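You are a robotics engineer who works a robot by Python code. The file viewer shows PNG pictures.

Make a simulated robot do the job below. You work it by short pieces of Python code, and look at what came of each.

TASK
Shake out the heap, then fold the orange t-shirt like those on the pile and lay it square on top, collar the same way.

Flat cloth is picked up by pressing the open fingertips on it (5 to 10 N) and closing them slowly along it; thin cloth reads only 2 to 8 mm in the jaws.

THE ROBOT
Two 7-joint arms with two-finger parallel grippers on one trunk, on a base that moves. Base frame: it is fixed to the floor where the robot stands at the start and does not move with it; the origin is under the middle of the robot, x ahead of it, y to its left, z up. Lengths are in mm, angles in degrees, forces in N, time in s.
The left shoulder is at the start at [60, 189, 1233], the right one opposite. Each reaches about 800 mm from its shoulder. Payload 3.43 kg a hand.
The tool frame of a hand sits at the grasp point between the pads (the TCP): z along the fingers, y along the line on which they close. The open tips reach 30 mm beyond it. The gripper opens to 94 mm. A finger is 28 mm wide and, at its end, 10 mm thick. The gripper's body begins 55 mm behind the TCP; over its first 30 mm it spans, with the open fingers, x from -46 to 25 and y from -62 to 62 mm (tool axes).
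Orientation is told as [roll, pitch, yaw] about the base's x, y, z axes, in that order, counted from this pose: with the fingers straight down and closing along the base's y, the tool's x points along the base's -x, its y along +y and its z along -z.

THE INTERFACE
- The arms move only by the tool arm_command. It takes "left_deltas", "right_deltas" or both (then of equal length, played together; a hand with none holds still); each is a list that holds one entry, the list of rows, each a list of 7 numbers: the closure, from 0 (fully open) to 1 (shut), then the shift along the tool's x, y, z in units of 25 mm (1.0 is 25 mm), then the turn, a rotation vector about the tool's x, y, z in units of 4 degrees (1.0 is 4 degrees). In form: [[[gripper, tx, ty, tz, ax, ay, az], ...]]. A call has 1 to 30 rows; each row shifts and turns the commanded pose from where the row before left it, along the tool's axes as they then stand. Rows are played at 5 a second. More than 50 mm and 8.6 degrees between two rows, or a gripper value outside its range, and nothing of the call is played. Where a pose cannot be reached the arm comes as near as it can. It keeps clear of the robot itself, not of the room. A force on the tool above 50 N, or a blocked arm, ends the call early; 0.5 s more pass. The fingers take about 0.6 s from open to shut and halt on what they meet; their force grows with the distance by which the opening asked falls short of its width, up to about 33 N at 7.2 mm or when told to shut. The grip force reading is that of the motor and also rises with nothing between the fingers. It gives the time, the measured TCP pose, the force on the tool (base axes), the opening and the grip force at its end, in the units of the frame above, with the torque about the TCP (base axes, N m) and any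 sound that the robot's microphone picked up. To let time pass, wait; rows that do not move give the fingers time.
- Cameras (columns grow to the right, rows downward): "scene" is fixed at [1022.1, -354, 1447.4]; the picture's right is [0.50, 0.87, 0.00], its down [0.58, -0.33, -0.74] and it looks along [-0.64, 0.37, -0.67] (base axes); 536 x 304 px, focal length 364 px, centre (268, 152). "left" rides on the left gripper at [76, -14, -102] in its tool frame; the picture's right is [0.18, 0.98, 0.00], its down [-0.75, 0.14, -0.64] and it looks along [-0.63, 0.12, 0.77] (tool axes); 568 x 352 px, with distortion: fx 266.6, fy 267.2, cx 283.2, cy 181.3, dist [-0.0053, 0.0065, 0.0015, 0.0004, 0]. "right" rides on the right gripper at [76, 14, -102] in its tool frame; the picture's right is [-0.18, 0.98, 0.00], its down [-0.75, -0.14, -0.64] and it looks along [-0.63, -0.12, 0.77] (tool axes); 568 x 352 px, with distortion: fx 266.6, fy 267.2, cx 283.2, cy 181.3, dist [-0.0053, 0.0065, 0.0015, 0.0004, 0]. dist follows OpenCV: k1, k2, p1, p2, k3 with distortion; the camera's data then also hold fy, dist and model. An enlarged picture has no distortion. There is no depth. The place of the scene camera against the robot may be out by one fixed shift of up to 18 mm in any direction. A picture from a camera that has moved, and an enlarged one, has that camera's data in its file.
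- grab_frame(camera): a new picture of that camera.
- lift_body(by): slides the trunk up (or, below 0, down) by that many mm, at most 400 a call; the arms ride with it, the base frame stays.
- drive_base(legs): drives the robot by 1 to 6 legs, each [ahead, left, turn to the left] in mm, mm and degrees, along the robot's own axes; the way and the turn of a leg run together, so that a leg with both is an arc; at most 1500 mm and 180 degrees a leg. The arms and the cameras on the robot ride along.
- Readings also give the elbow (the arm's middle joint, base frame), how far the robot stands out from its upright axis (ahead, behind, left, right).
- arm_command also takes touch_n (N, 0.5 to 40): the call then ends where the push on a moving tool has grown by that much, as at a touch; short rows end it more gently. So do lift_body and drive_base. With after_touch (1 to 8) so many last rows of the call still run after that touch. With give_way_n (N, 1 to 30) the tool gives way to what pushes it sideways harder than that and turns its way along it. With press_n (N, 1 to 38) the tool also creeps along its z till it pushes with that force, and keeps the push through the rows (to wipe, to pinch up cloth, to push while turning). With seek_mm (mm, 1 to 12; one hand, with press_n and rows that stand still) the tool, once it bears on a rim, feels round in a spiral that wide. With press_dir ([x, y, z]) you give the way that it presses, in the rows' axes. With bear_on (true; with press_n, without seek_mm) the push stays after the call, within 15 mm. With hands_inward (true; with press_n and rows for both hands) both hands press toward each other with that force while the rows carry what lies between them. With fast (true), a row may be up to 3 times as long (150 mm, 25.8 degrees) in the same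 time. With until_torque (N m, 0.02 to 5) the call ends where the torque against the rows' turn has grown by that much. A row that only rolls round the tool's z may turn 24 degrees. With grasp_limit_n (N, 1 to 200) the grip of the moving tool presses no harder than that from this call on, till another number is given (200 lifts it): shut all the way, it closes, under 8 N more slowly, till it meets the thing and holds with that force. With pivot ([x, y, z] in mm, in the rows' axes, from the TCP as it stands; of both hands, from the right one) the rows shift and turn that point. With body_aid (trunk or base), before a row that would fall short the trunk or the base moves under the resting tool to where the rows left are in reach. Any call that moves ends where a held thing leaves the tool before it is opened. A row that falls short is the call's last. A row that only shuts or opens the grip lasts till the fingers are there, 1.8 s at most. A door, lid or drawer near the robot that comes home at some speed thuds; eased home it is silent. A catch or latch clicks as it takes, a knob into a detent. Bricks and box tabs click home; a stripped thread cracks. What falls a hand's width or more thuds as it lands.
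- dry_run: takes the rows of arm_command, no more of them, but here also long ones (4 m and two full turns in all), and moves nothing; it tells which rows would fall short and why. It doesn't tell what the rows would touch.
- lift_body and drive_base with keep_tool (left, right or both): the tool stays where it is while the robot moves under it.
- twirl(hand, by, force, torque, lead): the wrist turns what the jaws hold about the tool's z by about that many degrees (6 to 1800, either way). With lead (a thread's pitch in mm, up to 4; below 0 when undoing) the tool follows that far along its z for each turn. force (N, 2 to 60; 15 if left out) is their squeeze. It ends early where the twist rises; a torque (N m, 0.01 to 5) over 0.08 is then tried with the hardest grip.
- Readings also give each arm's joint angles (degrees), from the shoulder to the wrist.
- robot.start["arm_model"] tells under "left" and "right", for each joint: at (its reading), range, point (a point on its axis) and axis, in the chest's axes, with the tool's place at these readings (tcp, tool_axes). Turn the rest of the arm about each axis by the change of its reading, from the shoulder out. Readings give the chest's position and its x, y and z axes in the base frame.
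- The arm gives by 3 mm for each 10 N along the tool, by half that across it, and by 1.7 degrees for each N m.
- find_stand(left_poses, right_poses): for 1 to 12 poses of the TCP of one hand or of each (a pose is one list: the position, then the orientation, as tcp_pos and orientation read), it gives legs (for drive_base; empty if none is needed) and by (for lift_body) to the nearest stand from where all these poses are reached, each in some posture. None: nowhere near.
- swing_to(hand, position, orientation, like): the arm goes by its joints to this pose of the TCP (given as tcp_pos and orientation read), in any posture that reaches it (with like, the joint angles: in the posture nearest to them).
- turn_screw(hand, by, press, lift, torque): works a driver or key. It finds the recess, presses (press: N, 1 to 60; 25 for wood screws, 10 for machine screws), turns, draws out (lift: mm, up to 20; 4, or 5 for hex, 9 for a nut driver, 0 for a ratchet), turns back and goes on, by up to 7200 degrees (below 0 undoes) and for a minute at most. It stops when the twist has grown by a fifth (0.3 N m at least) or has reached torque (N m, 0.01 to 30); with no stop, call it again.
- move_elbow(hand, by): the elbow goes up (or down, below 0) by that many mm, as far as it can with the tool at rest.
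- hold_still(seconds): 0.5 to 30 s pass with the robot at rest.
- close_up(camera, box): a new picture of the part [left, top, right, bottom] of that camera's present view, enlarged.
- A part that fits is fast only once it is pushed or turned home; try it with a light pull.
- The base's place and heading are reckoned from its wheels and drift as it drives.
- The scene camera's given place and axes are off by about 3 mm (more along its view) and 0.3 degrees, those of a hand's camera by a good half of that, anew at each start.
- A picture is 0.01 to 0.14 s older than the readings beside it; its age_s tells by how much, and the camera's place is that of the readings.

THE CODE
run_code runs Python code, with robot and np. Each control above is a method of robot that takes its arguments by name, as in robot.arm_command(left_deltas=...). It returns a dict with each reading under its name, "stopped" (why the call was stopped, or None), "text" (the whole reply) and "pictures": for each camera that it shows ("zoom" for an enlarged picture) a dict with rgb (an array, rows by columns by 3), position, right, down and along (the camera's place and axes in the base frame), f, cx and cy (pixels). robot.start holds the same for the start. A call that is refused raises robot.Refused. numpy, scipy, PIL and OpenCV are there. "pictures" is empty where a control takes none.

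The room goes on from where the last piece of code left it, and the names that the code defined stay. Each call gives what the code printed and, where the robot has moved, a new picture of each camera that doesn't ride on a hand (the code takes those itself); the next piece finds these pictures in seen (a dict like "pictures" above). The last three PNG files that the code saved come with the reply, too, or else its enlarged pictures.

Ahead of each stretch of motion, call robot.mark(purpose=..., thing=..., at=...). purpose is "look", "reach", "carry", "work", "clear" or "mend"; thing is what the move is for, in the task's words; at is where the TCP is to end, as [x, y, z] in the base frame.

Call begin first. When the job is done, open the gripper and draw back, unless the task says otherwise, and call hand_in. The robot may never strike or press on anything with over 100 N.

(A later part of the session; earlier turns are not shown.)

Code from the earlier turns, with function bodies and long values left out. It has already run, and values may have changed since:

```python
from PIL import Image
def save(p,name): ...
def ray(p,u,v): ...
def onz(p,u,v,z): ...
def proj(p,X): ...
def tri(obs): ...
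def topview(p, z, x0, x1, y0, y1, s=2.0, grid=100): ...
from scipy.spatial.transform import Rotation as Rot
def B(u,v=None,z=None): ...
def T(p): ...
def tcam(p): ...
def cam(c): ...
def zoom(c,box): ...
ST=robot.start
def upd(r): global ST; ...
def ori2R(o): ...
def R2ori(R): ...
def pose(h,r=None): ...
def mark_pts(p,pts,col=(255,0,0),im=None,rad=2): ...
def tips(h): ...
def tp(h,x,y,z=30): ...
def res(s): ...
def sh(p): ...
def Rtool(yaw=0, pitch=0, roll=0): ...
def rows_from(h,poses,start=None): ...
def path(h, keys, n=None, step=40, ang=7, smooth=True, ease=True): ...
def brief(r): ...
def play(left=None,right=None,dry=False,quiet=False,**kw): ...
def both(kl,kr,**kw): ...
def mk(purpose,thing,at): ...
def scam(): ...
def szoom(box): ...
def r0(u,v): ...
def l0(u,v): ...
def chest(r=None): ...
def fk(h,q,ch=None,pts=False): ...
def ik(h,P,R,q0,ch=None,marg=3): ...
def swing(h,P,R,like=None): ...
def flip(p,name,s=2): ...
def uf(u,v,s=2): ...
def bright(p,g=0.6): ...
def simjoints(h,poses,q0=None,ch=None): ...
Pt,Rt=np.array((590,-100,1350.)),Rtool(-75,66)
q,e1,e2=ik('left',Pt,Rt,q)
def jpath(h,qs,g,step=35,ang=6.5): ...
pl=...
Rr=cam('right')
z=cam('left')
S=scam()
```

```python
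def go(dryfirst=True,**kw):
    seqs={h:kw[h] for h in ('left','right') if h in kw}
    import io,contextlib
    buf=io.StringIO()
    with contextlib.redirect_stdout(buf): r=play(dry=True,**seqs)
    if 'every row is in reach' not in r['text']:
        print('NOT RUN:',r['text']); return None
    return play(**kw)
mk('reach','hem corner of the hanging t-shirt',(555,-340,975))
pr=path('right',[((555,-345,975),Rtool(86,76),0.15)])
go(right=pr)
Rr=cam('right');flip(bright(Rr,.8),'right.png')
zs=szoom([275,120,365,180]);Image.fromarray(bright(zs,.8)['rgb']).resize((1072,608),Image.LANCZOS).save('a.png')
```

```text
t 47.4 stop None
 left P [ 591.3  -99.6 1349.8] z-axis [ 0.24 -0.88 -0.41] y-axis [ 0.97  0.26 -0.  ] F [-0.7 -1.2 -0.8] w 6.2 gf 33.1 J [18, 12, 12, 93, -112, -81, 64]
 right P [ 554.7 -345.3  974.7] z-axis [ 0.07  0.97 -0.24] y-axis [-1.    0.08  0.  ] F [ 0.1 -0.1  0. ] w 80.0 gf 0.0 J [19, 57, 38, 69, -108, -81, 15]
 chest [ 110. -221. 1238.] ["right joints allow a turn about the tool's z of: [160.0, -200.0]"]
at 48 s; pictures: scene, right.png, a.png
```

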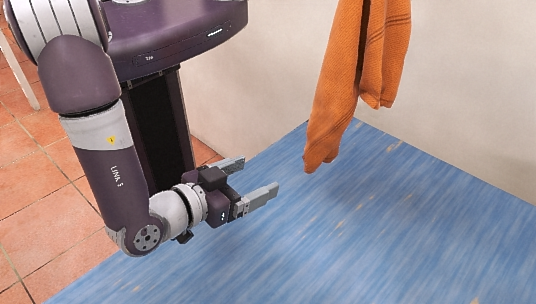

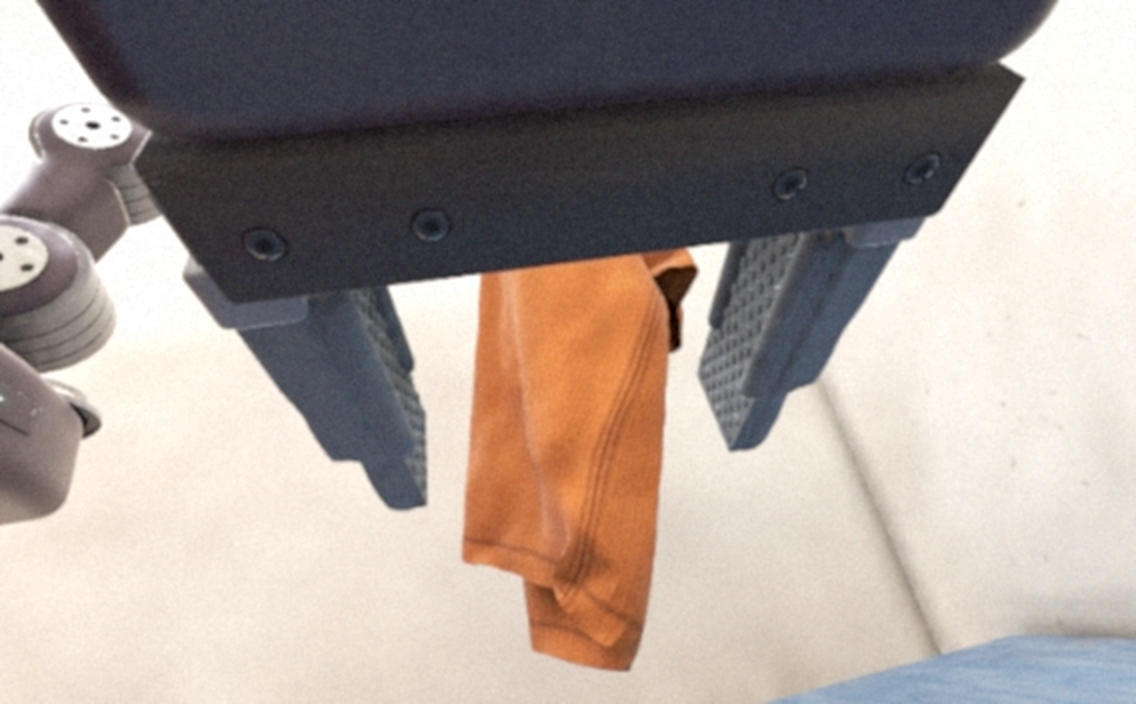

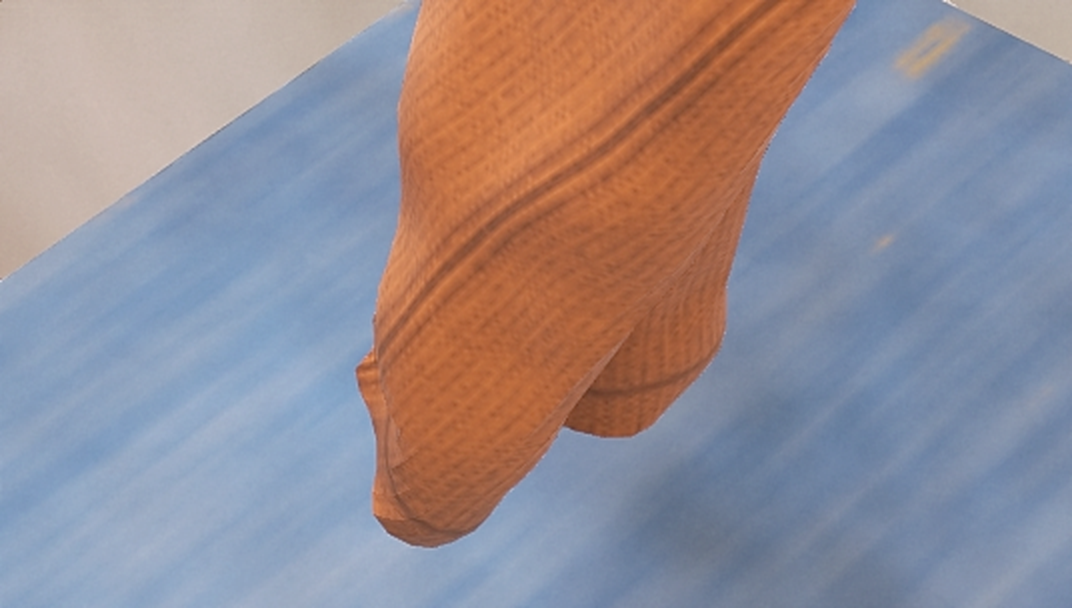

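```python
zr=zoom('right',[230,10,350,100]);flip(bright(zr,.8),'a.png',2)
def zf(p,u,v,s=2):
    H,W=p['rgb'].shape[:2]; return (p,W-.5-(u+.5)/s,H-.5-(v+.5)/s)
def z2_(p,u,v,s=2): return (p,(u+.5)/s-.5,(v+.5)/s-.5)
for a in [(555,592),(563,603),(612,645),(590,545)]:
    for b in [(357,372),(378,375),(378,515),(430,546),(480,235)]:
        X,e=tri([zf(Rr,*a),z2_(zs,*b)])
        if e[0]<4: print(a,b,X.round(),round(e[0],1))
```

```text
(555, 592) (357, 372) [ 557. -192.  932.] 2.3
(555, 592) (378, 375) [ 559. -188.  931.] 1.0
(563, 603) (378, 375) [ 560. -187.  927.] 3.7
(612, 645) (430, 546) [ 580. -196.  905.] 0.3
(590, 545) (378, 375) [ 574. -206.  949.] 3.9
at 48 s; pictures: a.png
```

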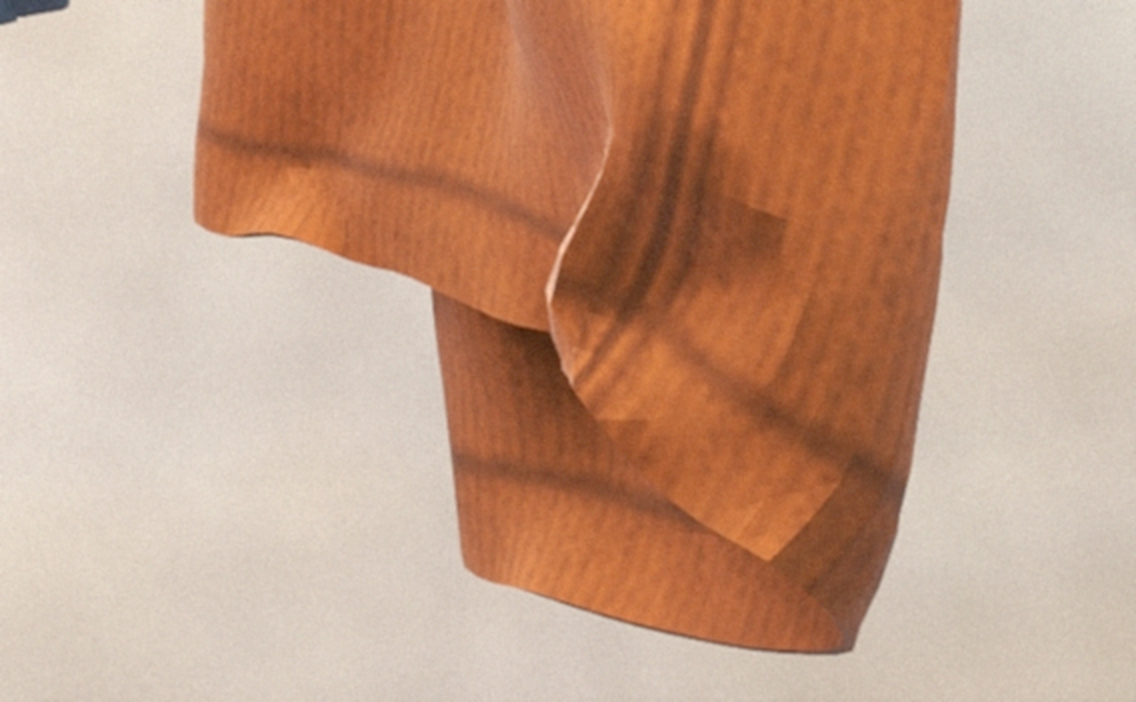

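```python
Rg=Rtool(62,76); apex=np.array([561,-193,942.]); Pg=apex-6*Rg[:,2]
mk('reach','hem corner of the hanging t-shirt',Pg)
pr=path('right',[(Pg-65*Rg[:,2],Rg,0.0),(Pg,Rg,0.0)],step=30)
go(right=pr)
Rr=cam('right');flip(bright(Rr,.8),'a.png',1)
zs=szoom([255,120,365,190]);save(zs,'b.png')
```

```text
t 49.9 stop None
 left P [ 591.2  -99.  1349.8] z-axis [ 0.24 -0.88 -0.41] y-axis [ 0.97  0.26 -0.  ] F [-0.7 -1.2 -0.8] w 6.2 gf 33.2 J [18, 12, 12, 93, -112, -81, 65]
 right P [ 557.8 -197.4  942.9] z-axis [ 0.45  0.86 -0.25] y-axis [-0.88  0.47 -0.  ] F [ 0.4 -0.1  0. ] w 93.2 gf 0.1 J [-8, 52, 52, 78, -55, -76, -1]
 chest [ 110. -221. 1238.] ["right joints allow a turn about the tool's z of: [180.0, -180.0]"]
at 51 s; pictures: scene, a.png, b.png
```

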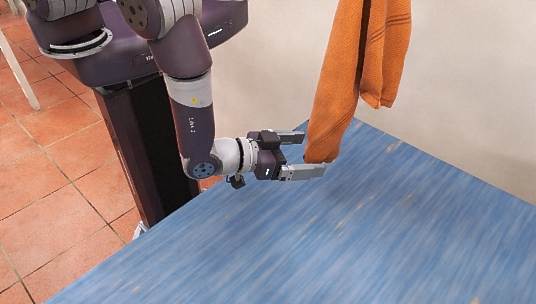

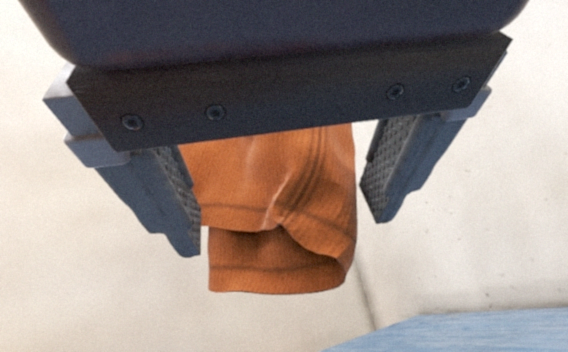

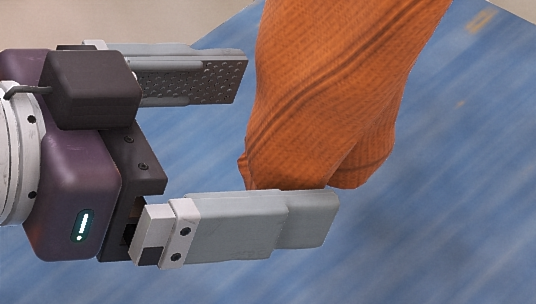

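```python
X,e=tri([zf(Rr,274,227,1),zf(zr,585,398)]);P,R=pose('right');print(X,e,R.T@(X-P))
X,e=tri([zf(Rr,274,227,1),(zs,243,170)]);print(X,e,R.T@(X-P))
X,e=tri([zf(Rr,343,263,1),zf(zr,768,560)]);print(X,e,R.T@(X-P))
```

```text
[ 560.94293045 -179.8605075   926.13515695] [1.9513324421391582, 1.9513324421395053] [12.0348433   5.42670285 20.6129871 ]
[ 556.70204912 -186.813491    925.18618801] [1.1409055327437527, 1.1409055327441515] [14.96118186  5.92538196 12.96985569]
[ 576.52904805 -204.61651688  904.52879715] [0.7889183556962035, 0.7889183556958971] [ 36.62882263 -19.88127239  11.82296911]
at 51 s; pictures: none, as the robot has not moved
```

```python
P,R=pose('right');Q=P+R@np.array([1,2,14])
play(right=[(P+(Q-P)*.6,R,0.0),(Q,R,0.1),(Q,R,1)])
Rr=cam('right');flip(bright(Rr,.8),'a.png',1)
zs=szoom([255,120,365,190]);save(zs,'b.png')
```

```text
t 59.1 stop None
 left P [ 591.5  -98.7 1349.6] z-axis [ 0.24 -0.88 -0.41] y-axis [ 0.97  0.26 -0.  ] F [-0.6 -1.2 -0.8] w 5.9 gf 33.1 J [18, 12, 11, 93, -112, -81, 65]
 right P [ 563.  -185.   938.9] z-axis [ 0.45  0.86 -0.25] y-axis [-0.88  0.47 -0.  ] F [ 0.5 -0.1  0. ] w 7.4 gf 11.1 J [-10, 53, 51, 76, -53, -76, 0]
 chest [ 110. -221. 1238.] ["right joints allow a turn about the tool's z of: [170.0, -180.0]"]
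at 59 s; pictures: scene, a.png, b.png
```

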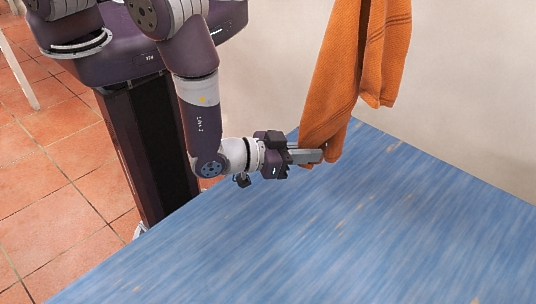

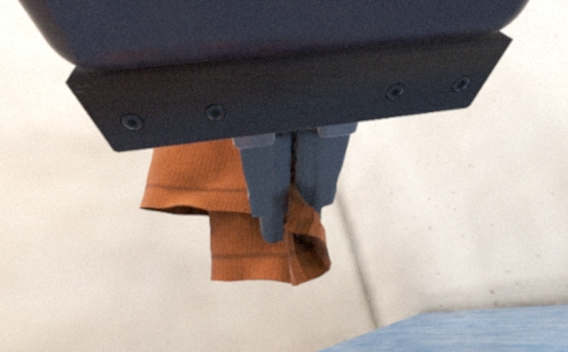

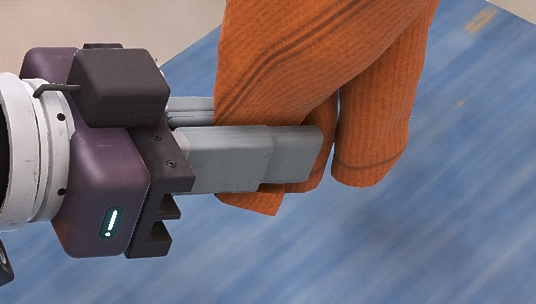

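```python
for roll in (165,-165):
    pr=path('right',[((560,-260,1100),Rtool(70,70,0),1),((565,-290,1280),Rtool(78,62,roll/2),1),((570,-280,1370),Rtool(82,52,roll),1)])
    js=simjoints('right',pr);print(roll,len(pr),js[len(js)//2],js[-1])
    play(right=pr,dry=True)
pl=path('left',[((585,0,1330),Rtool(-75,35),1)])
print(simjoints('left',pl)[-1]);play(left=pl,dry=True)
```

```text
165 29 ([8, 12, 15, 106, -108, -68, 121], np.float64(0.0), np.float64(0.0)) ([4, 13, -12, 138, -75, -59, 169], np.float64(56.5), np.float64(41.1))
right hand would fall short: row 21, 22, 23, 24, 25, 26, 27, 28, 29 (row 21: joint 7 at its end (1 is at the shoulder); short by 5.0 mm and 3.0 degrees; another posture of the arm reaches the last pose; with body_aid the robot looks for a place from which the rows are in reach)
-165 30 ([9, 4, 33, 93, -110, -71, -19], np.float64(0.0), np.float64(0.0)) ([4, 1, 28, 73, -127, -80, -83], np.float64(0.0), np.float64(0.0))
every row is in reach
([21, 17, 5, 81, -145, -83, 78], np.float64(0.0), np.float64(0.0))
every row is in reach
at 59 s; pictures: scene
```

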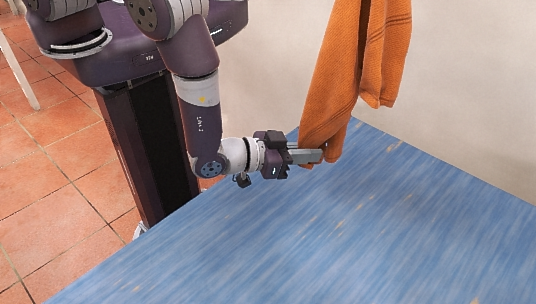

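```python
mk('work','shake out the heap: lift the hem corner',(570,-340,1370))
kr=[((560,-290,1090),Rtool(70,72,-35),1),((565,-350,1250),Rtool(78,64,-105),1),((570,-340,1370),Rtool(82,52,-178),1)]
kl=[((590,-50,1350),Rtool(-75,60),1),((590,-10,1350),Rtool(-75,50),1),((590,0,1350),Rtool(-75,32),1)]
b=both(kl,kr,ang=8);print(len(b['left']))
go(**b)
flip(bright(cam('left'),.8),'a.png',1);flip(bright(cam('right'),.8),'b.png',1)
z=szoom([150,0,500,200]);Image.fromarray(bright(z,.8)['rgb']).resize((1072,608),Image.LANCZOS).save('c.png')
```

```text
25
t 65.2 stop None
 left P [ 5.9050e+02 -7.0000e-01  1.3494e+03] z-axis [ 0.14 -0.52 -0.85] y-axis [0.97 0.25 0.  ] F [-0.2 -0.9 -0.2] w 5.9 gf 33.1 J [20, 19, 3, 76, -148, -86, 82]
 right P [ 568.6 -340.5 1369.4] z-axis [ 0.11  0.78 -0.62] y-axis [ 0.99 -0.16 -0.02] F [-0.  -0.1  0. ] w 7.0 gf 10.7 J [13, 0, 32, 68, -128, -88, -100]
 chest [ 110. -221. 1238.] ["left joints allow a turn about the tool's z of: [250.0, -90.0]", "right joints allow a turn about the tool's z of: [270.0, -70.0]"]
at 65 s; pictures: scene, a.png, b.png, c.png
```

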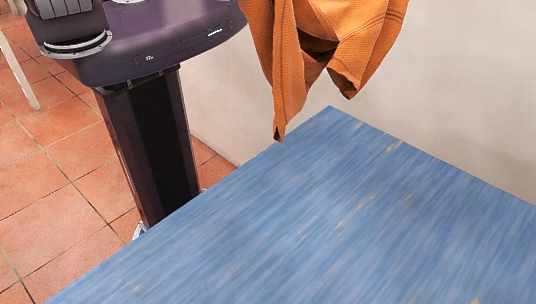

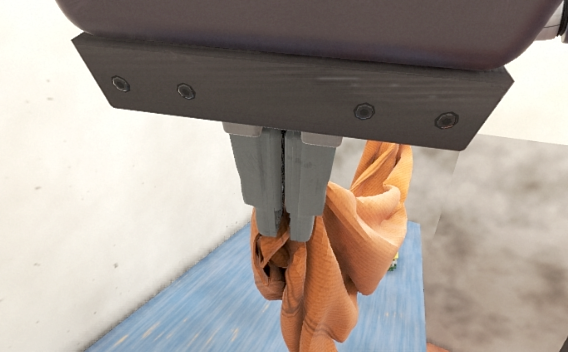

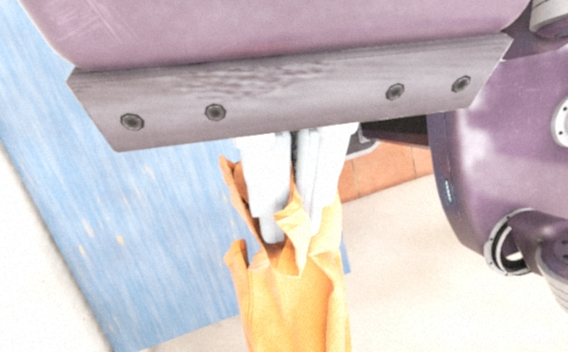

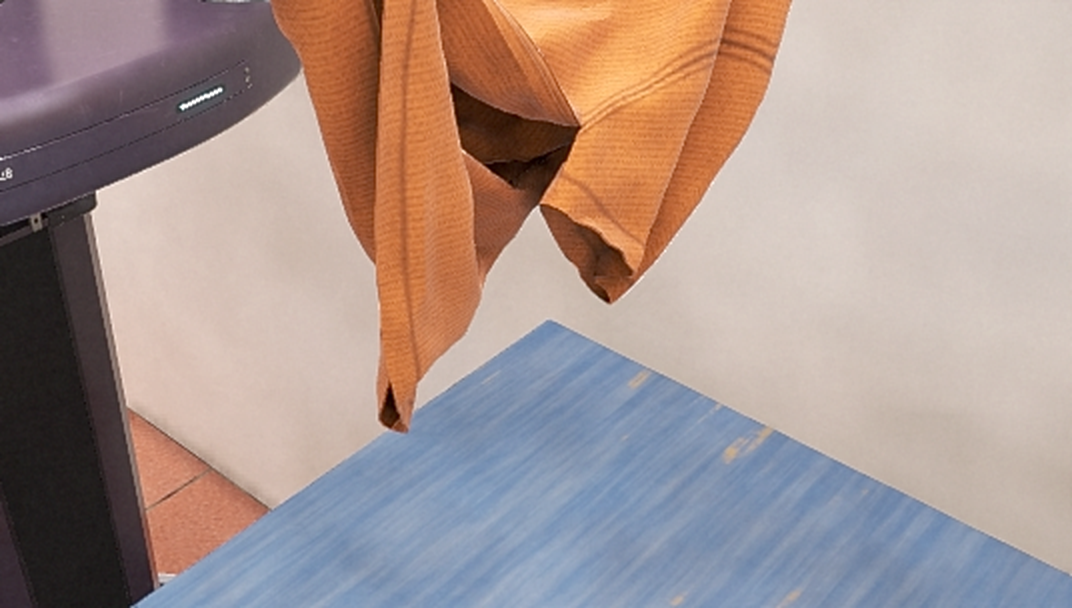

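```python
mk('clear','neck of the t-shirt',(560,30,1340))
P,R=pose('left');Pr,Rq=pose('right')
pl=[(P,R,0.5),(P,R,0.2)]+path('left',[(P-R[:,2]*45+[0,0,10],R,0.1)],n=3)
pl=[pl[0],pl[1]]+[(p,r,0.1) for p,r,g in pl[2:]]
pr=path('right',[(Pr+[0,20,45],Rq,1)],n=5)
go(left=pl,right=pr)
upd(robot.hold_still(seconds=2));brief(ST)
flip(bright(cam('left'),.8),'a.png',2)
z=szoom([120,0,470,230]);Image.fromarray(bright(z,.8)['rgb']).resize((1072,608),Image.LANCZOS).save('c.png')
```

```text
t 67.0 stop None
 left P [ 584.1   22.6 1397.8] z-axis [ 0.13 -0.52 -0.85] y-axis [ 0.97  0.25 -0.  ] F [-0.2 -0.6 -0.1] w 85.0 gf 0.1 J [23, 22, -2, 66, -148, -97, 85]
 right P [ 568.5 -320.6 1414.5] z-axis [ 0.11  0.78 -0.62] y-axis [ 0.99 -0.16 -0.03] F [ 0.1  0.3 -0.7] w 7.0 gf 10.9 J [10, 2, 27, 64, -128, -90, -92]
 chest [ 110. -221. 1238.] ["left joints allow a turn about the tool's z of: [250.0, -80.0]", "right joints allow a turn about the tool's z of: [260.0, -80.0]"]
t 69.2 stop None
 left P [ 584.2   22.4 1397.7] z-axis [ 0.13 -0.52 -0.85] y-axis [ 0.97  0.25 -0.  ] F [-0.  -0.5  0.1] w 85.0 gf 0.1 J [23, 22, -2, 66, -148, -97, 85]
 right P [ 568.6 -320.7 1414.5] z-axis [ 0.11  0.78 -0.62] y-axis [ 0.99 -0.16 -0.02] F [ 0.1  0.1 -0.7] w 7.0 gf 10.8 J [10, 2, 27, 64, -128, -90, -92]
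 chest [ 110. -221. 1238.] []
at 71 s; pictures: scene, a.png, c.png
```

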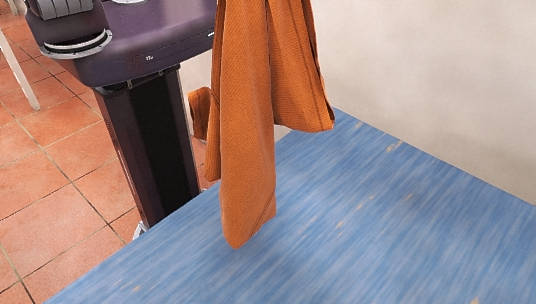

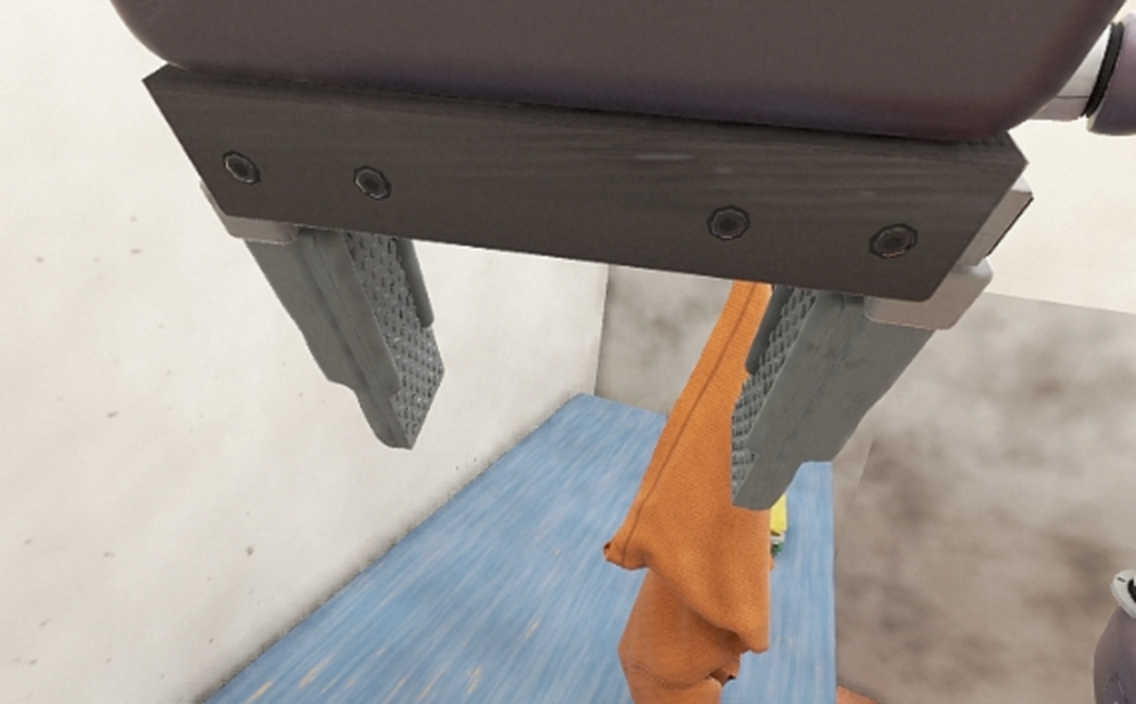

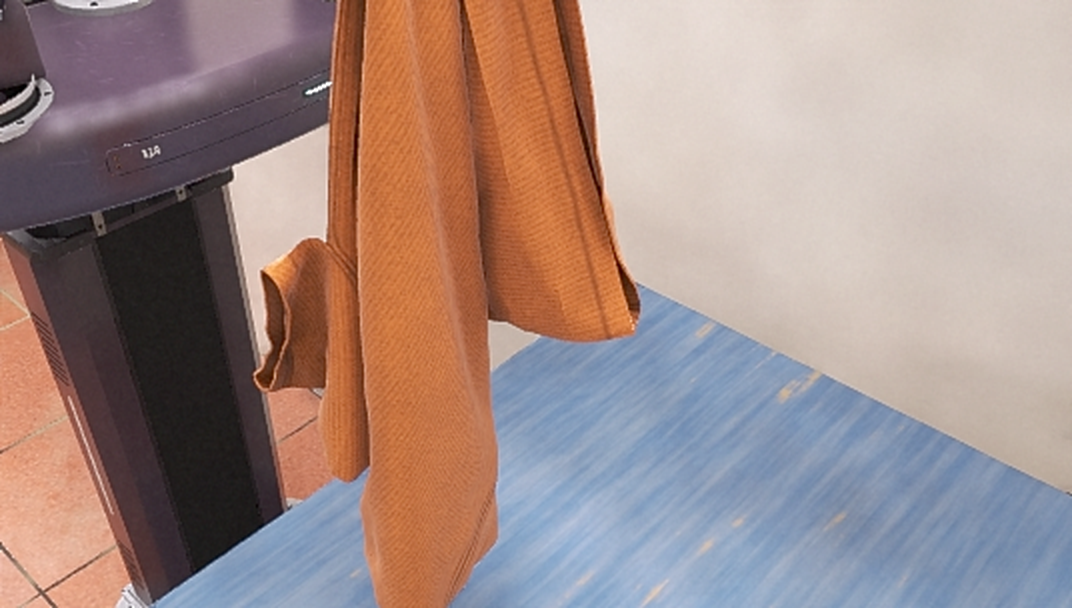

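```python
L=cam('left');S=scam()
zl=zoom('left',[165,10,305,110]);flip(bright(zl,.8),'a.png',2)
zs=szoom([265,85,355,140]);Image.fromarray(bright(zs,.8)['rgb']).resize((1072,608),Image.LANCZOS).save('b.png')
print('C',tri([zf(L,605,556),(S,333,127)]))
print('hem up',tri([zf(L,727,285),(S,312,10)]))
print('seam fold',tri([zf(L,645,568),(S,310,132)]),tri([zf(L,762,650),(S,275,124)]))
print(onz(S,235,249,850),onz(S,235,249,900))
```

```text
C (array([ 647.64199375, -261.12697192, 1101.8416454 ]), [8.569388342596529, 8.569388342596607])
hem up (array([ 620.27201001, -337.79772013, 1323.39123352]), [46.755912402599975, 46.75591240260021])
seam fold (array([ 615.65986909, -278.59044208, 1087.60652242]), [12.274874168515566, 12.274874168515629]) (array([ 514.09858568, -262.34602019, 1052.16757643]), [26.199231252173, 26.19923125217289])
[ 572.58045461 -398.49206641  850.        ] [ 598.91905789 -418.52208871  900.        ]
at 75 s; pictures: a.png, b.png
```

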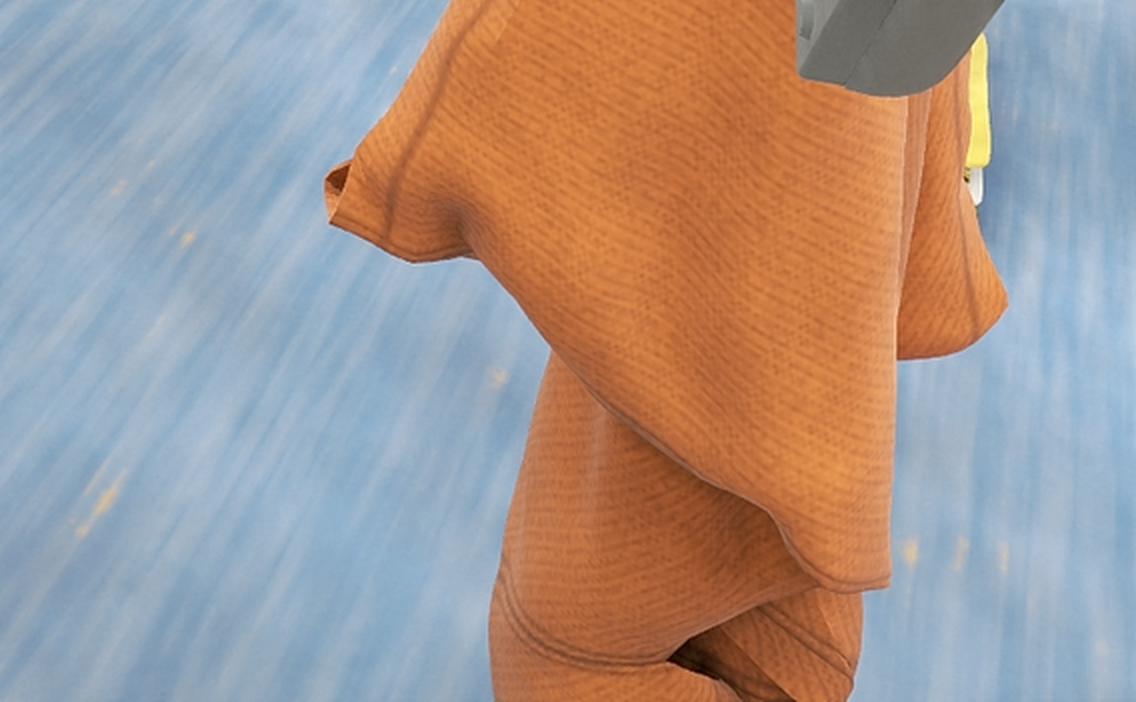

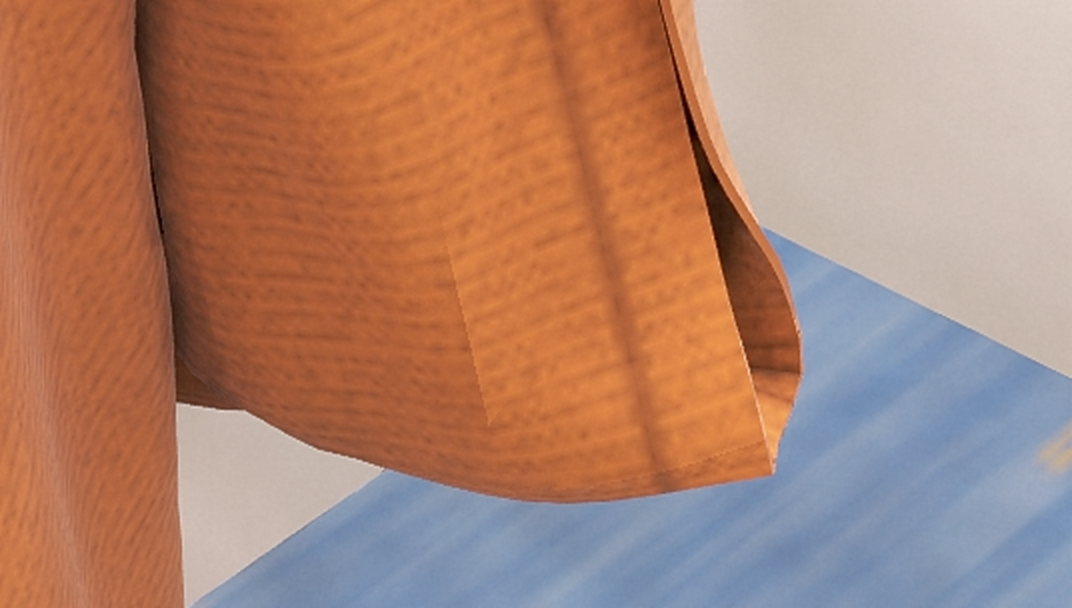

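```python
for pos,yw,pit,rl in [((550,-310,1400),105,42,-235),((530,-310,1400),115,48,-225),((520,-310,1400),125,52,-210),((540,-310,1390),100,35,-238)]:
    R=Rtool(yw,pit,rl)
    pr=path('right',[(pos,R,1)])
    js=simjoints('right',pr);print(pos,yw,pit,rl,len(pr),js[-1],'y az',np.degrees(np.arctan2(R[1,1],R[0,1])).round(),R[:,1].round(2))
    play(right=pr,dry=True)
```

```text
(550, -310, 1400) 105 42 -235 12 ([4, 10, 27, 49, -139, -106, -157], np.float64(0.0), np.float64(0.0)) y az 62.0 [0.4  0.74 0.55]
every row is in reach
(530, -310, 1400) 115 48 -225 12 ([4, 14, 21, 54, -136, -112, -156], np.float64(0.0), np.float64(0.0)) y az 59.0 [0.44 0.73 0.53]
every row is in reach
(520, -310, 1400) 125 52 -210 11 ([4, 30, -12, 78, -137, -112, -151], np.float64(6.9), np.float64(3.9)) y az 55.0 [0.53 0.75 0.39]
right hand would fall short: row 10 (row 10: joint 6 at its end (1 is at the shoulder); short by 4.0 mm and 5.0 degrees; the last pose is in reach with the trunk moved by 50.0 mm; with body_aid the robot looks for a place from which the rows are in reach)
(540, -310, 1390) 100 35 -238 12 ([2, 4, 30, 54, -145, -99, -157], np.float64(0.0), np.float64(0.0)) y az 63.0 [0.4  0.78 0.49]
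every row is in reach
at 75 s; pictures: scene
```

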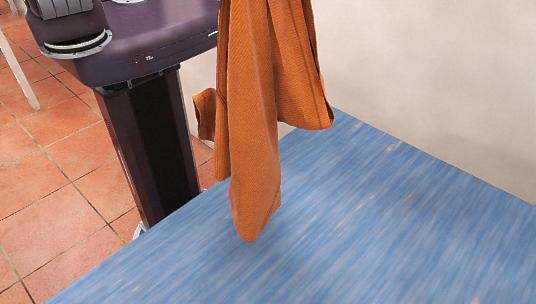

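```python
b=both([((570,-60,1140),Rtool(-98,60),0.1)],[((540,-310,1400),Rtool(102,37,-238),1)],ang=6)
print(simjoints('left',b['left'])[-1])
mk('reach','second hem corner of the t-shirt',(570,-60,1140))
go(**b)
upd(robot.hold_still(seconds=2.5))
L=cam('left');flip(bright(L,.8),'a.png',2)
zs=szoom([120,30,470,260]);Image.fromarray(bright(zs,.8)['rgb']).resize((1072,608),Image.LANCZOS).save('c.png')
```

```text
([20, 37, 20, 82, -129, -83, 36], np.float64(0.0), np.float64(0.0))
t 78.4 stop None
 left P [ 570.5  -59.  1139.9] z-axis [-0.12 -0.86 -0.5 ] y-axis [ 0.99 -0.14 -0.  ] F [-0.9 -0.3 -0.6] w 85.0 gf 0.3 J [20, 36, 20, 83, -129, -83, 36]
 right P [ 540.1 -309.8 1400.3] z-axis [-0.13  0.59 -0.8 ] y-axis [0.37 0.78 0.51] F [-0.1  0.1 -0.3] w 7.0 gf 10.3 J [2, 5, 28, 52, -144, -103, -158]
 chest [ 110. -221. 1238.] ["left joints allow a turn about the tool's z of: [210.0, -130.0]", "right joints allow a turn about the tool's z of: [330.0, -10.0]"]
at 82 s; pictures: scene, a.png, c.png
```

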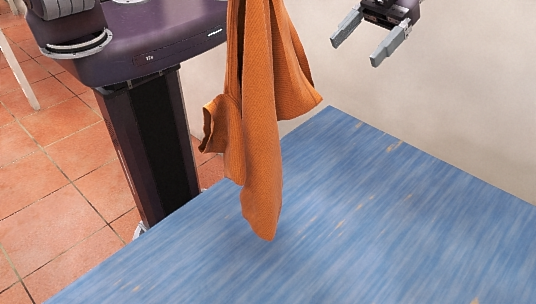

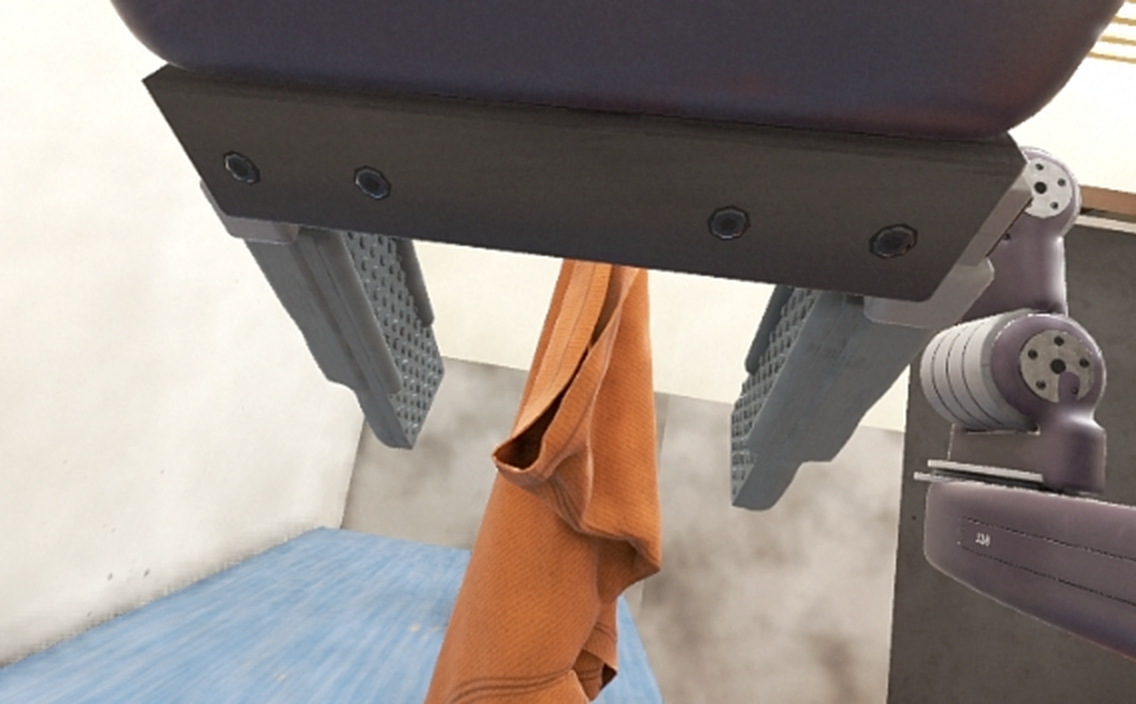

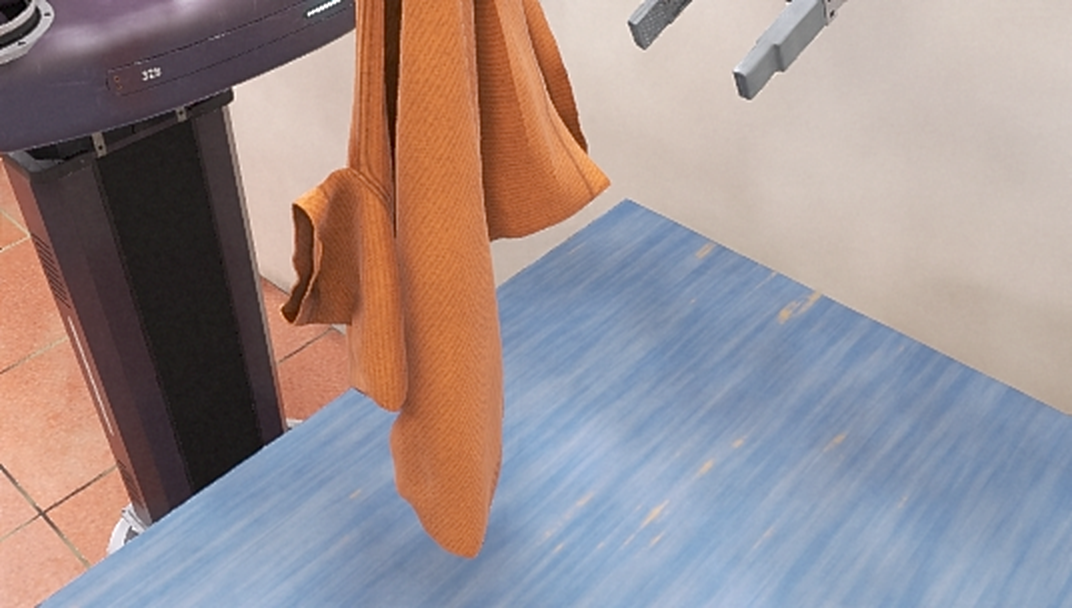

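```python
zl=zoom('left',[220,60,360,170]);flip(bright(zl,.8),'a.png',2)
zs=szoom([265,60,355,130]);Image.fromarray(bright(zs,.8)['rgb']).resize((1072,608),Image.LANCZOS).save('b.png')
zs2=szoom([265,60,355,130]);print(np.abs(zs2['rgb'].astype(float)-zs['rgb']).mean())
S=scam();L=cam('left')
print('C',tri([zf(L,494,456),(S,323,98)]))
print('C2',tri([zf(L,535,474),(S,315,86)]))
```

```text
1.5082727808326788
C (array([ 597.75022092, -208.92031942, 1103.16495767]), [1.9980779826231787, 1.9980779826229924])
C2 (array([ 571.65387774, -191.57958589, 1102.39864134]), [2.9787252139006735, 2.9787252139004936])
at 88 s; pictures: a.png, b.png
```

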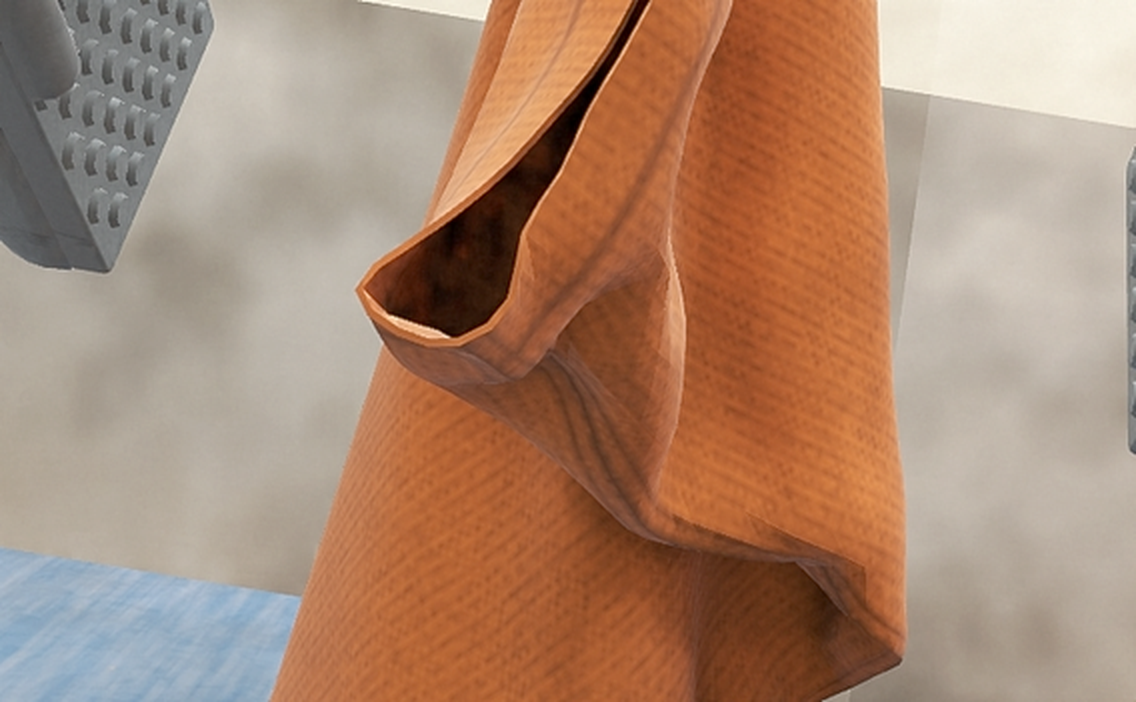

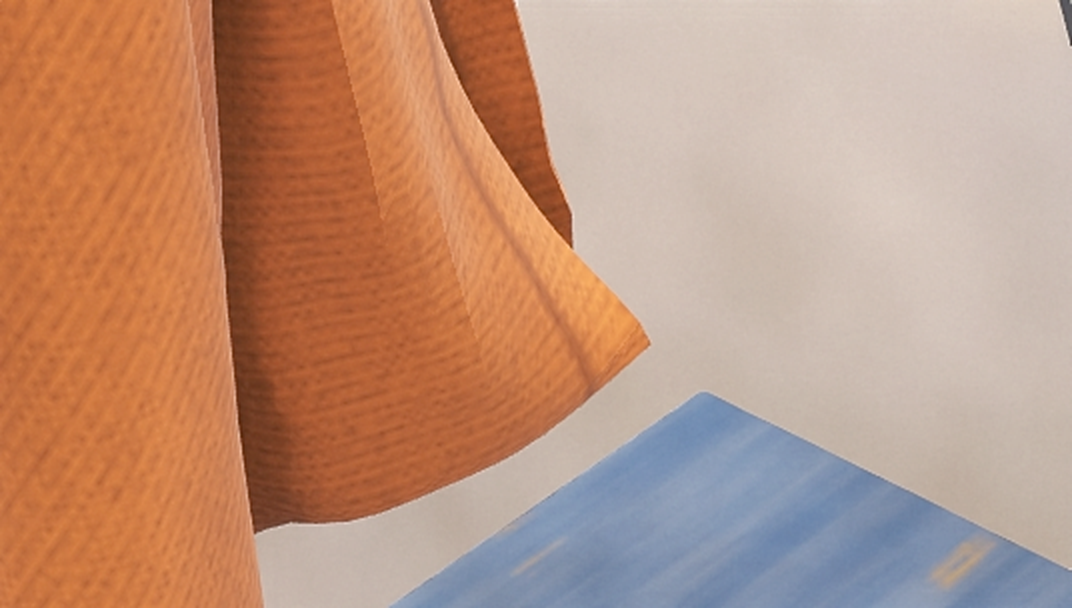

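```python
Rg=Rtool(-110,62);Pg=np.array([582,-208,1111.])
mk('reach','second hem corner of the t-shirt',Pg)
pl=path('left',[(Pg-65*Rg[:,2],Rg,0.05),(Pg,Rg,0.05)],step=30)
go(left=pl)
L2=cam('left');flip(bright(L2,.8),'a.png',2)
zs2=szoom([265,50,375,130]);save(zs2,'b.png')
```

```text
t 90.4 stop None
 left P [ 580.9 -208.9 1110.6] z-axis [-0.3  -0.83 -0.47] y-axis [ 0.94 -0.34  0.  ] F [-1.  -0.  -0.8] w 88.1 gf 0.0 J [0, 44, 20, 76, -122, -80, 38]
 right P [ 540.1 -310.6 1400.4] z-axis [-0.13  0.59 -0.8 ] y-axis [0.38 0.78 0.51] F [ 0.2 -0.1 -0.3] w 7.0 gf 9.8 J [2, 5, 28, 52, -144, -103, -157]
 chest [ 110. -221. 1238.] ["left joints allow a turn about the tool's z of: [210.0, -130.0]"]
at 91 s; pictures: scene, a.png, b.png
```

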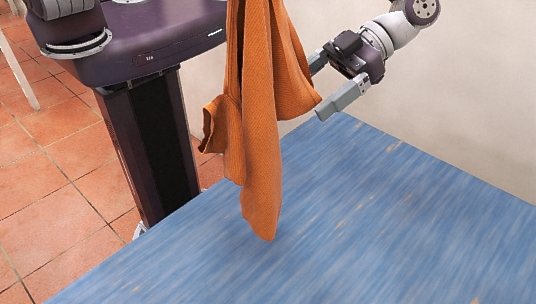

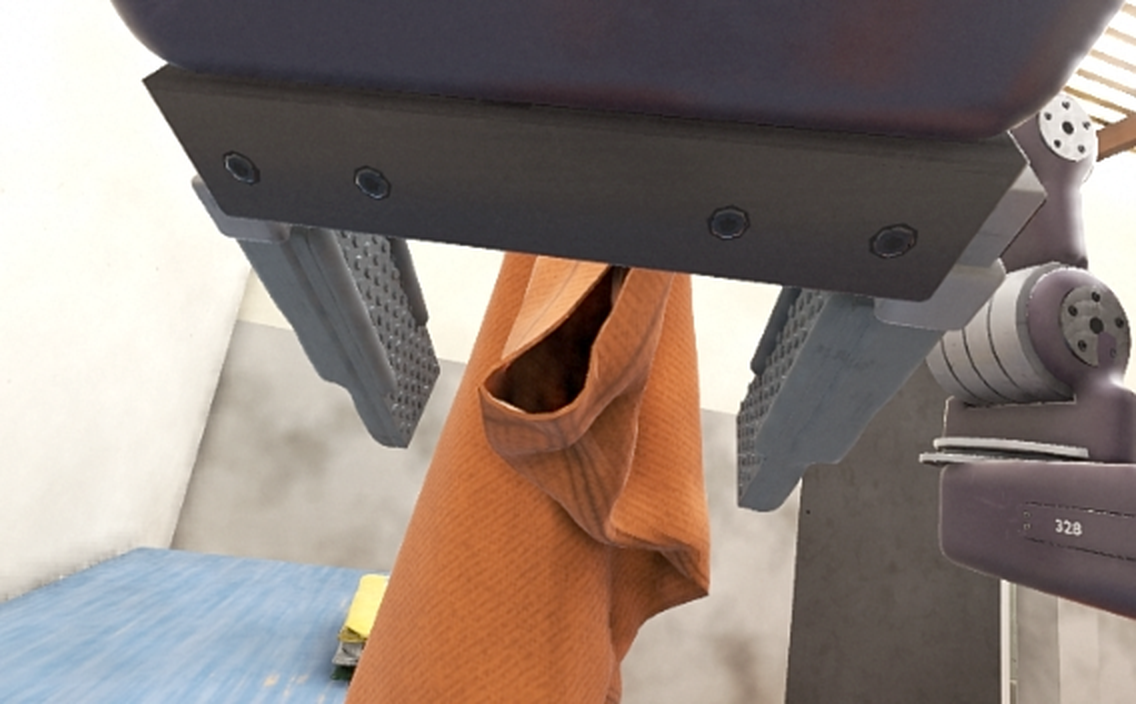

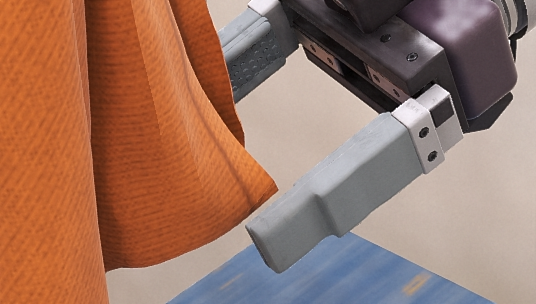

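```python
P,R=pose('left')
for o in ([zf(L2,480,388),zf(zl,357,290)],[zf(L2,480,388),(zs2,277,190)],[zf(L2,548,416),zf(zl,457,345)]):
    X,e=tri(o);print(X.round(),np.round(e,1),(R.T@(X-P)).round(1))
```

```text
[ 600. -224. 1103.] [1. 1.] [ 3.  23.  10.8]
[ 600. -212. 1101.] [0.5 0.5] [10.6 19.4  1.2]
[ 582. -217. 1098.] [0.2 0.2] [ 7.9  3.5 12. ]
at 91 s; pictures: none, as the robot has not moved
```

```python
P,R=pose('left');Q=P+R@np.array([0,3,4])
play(left=[(Q,R,0.3),(Q,R,1),(Q,R,1)])
if ST['left_grip_width']>1.5:
    mk('work','shake out the t-shirt: spread the hem',(570,-75,1370))
    b=both([((580,-140,1230),Rtool(-100,50),1),((575,-85,1370),Rtool(-90,35),1)],[((555,-335,1390),Rtool(96,44,-208),1),((575,-365,1380),Rtool(90,52,-180),1)],ang=6,step=30)
    go(**b)
    upd(robot.hold_still(seconds=1.0));brief(ST)
flip(bright(cam('left'),.8),'a.png',1);save(cam('right'),'b.png')
zs=szoom([120,0,470,230]);Image.fromarray(bright(zs,.8)['rgb']).resize((1072,608),Image.LANCZOS).save('c.png')
```

```text
t 96.1 stop None
 left P [ 583.3 -212.6 1109.4] z-axis [-0.31 -0.83 -0.47] y-axis [ 0.94 -0.34 -0.  ] F [-1.   0.1 -1.2] w 6.6 gf 15.2 J [0, 45, 19, 75, -122, -80, 39]
 right P [ 540.1 -310.5 1400.4] z-axis [-0.13  0.59 -0.8 ] y-axis [0.38 0.78 0.51] F [ 0.2  0.1 -0.2] w 7.0 gf 10.3 J [2, 5, 28, 52, -144, -103, -157]
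 chest [ 110. -221. 1238.] ["left joints allow a turn about the tool's z of: [210.0, -130.0]"]
t 99.7 stop None
 left P [ 572.6  -85.2 1369.9] z-axis [ 0.   -0.58 -0.82] y-axis [ 1. -0.  0.] F [-0.2 -0.5 -0.7] w 6.2 gf 15.1 J [10, 17, 2, 76, -145, -91, 79]
 right P [ 574.6 -365.4 1379.6] z-axis [ 0.    0.79 -0.61] y-axis [1. 0. 0.] F [0.1 0.5 0. ] w 7.0 gf 10.5 J [15, 10, 27, 59, -130, -99, -105]
 chest [ 110. -221. 1238.] ["left joints allow a turn about the tool's z of: [250.0, -90.0]", "right joints allow a turn about the tool's z of: [280.0, -70.0]"]
t 100.9 stop None
 left P [ 572.5  -85.3 1369.9] z-axis [ 0.   -0.58 -0.82] y-axis [ 1. -0.  0.] F [-0.3 -0.5 -0.6] w 6.2 gf 15.2 J [10, 17, 2, 76, -145, -91, 79]
 right P [ 574.6 -365.3 1379.6] z-axis [-0.    0.79 -0.61] y-axis [1. 0. 0.] F [ 0.2  0.3 -0.1] w 7.0 gf 10.0 J [15, 10, 27, 59, -130, -99, -105]
 chest [ 110. -221. 1238.] []
at 102 s; pictures: scene, a.png, b.png, c.png
```

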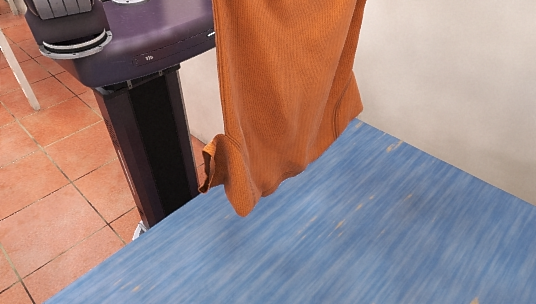

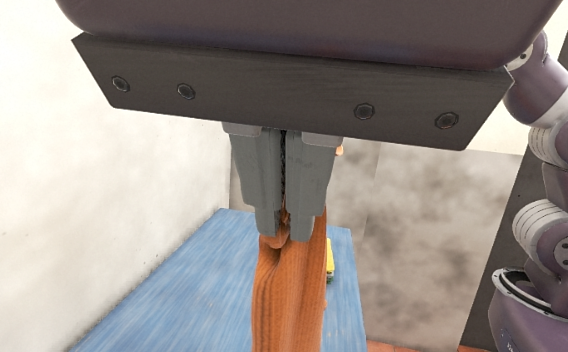

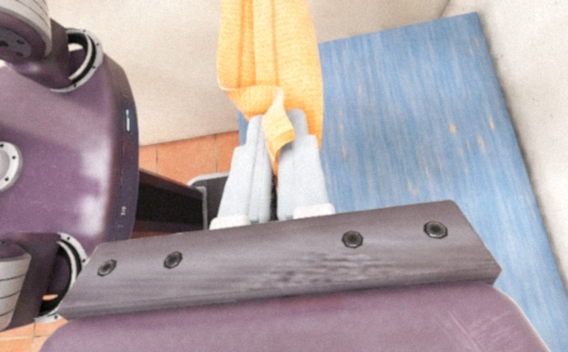

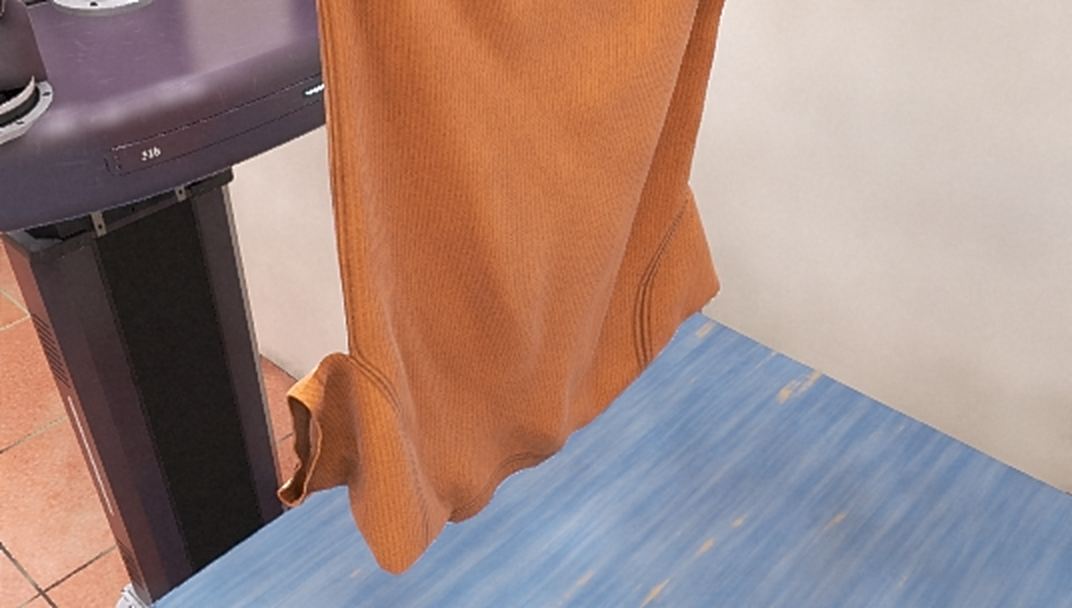

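```python
zs=szoom([215,120,355,220]);Image.fromarray(bright(zs,.8)['rgb']).resize((1072,608),Image.LANCZOS).save('a.png')
S=scam()
def onu(p,u,v,U):
    o,d=ray(p,u,v);return o+d*(U-o[0])/d[0]
for n,uv in [('R shoulder',(244,217)),('L sleeve',(362,111)),('L armpit',(353,70)),('R armpit',(226,135)),('neck R',(262,197)),('neck L',(302,170)),('L shoulder',(334,140)),('seamR',(214,2)),('seamL',(366,2))]:
    print(n,onu(S,*uv,575).round())
zl=zoom('left',[200,0,400,124]);flip(bright(zl,.7),'b.png',1)
zr=zoom('right',[180,0,380,160]);save(zr,'c.png')
```

```text
R shoulder [ 575. -373.  923.]
L sleeve [575. -12. 963.]
L armpit [ 575.  -83. 1093.]
R armpit [ 575. -395. 1121.]
neck R [ 575. -328.  939.]
neck L [ 575. -215.  926.]
L shoulder [ 575. -112.  940.]
seamR [ 575. -393. 1297.]
seamL [ 575.  -79. 1216.]
at 104 s; pictures: a.png, b.png, c.png
```

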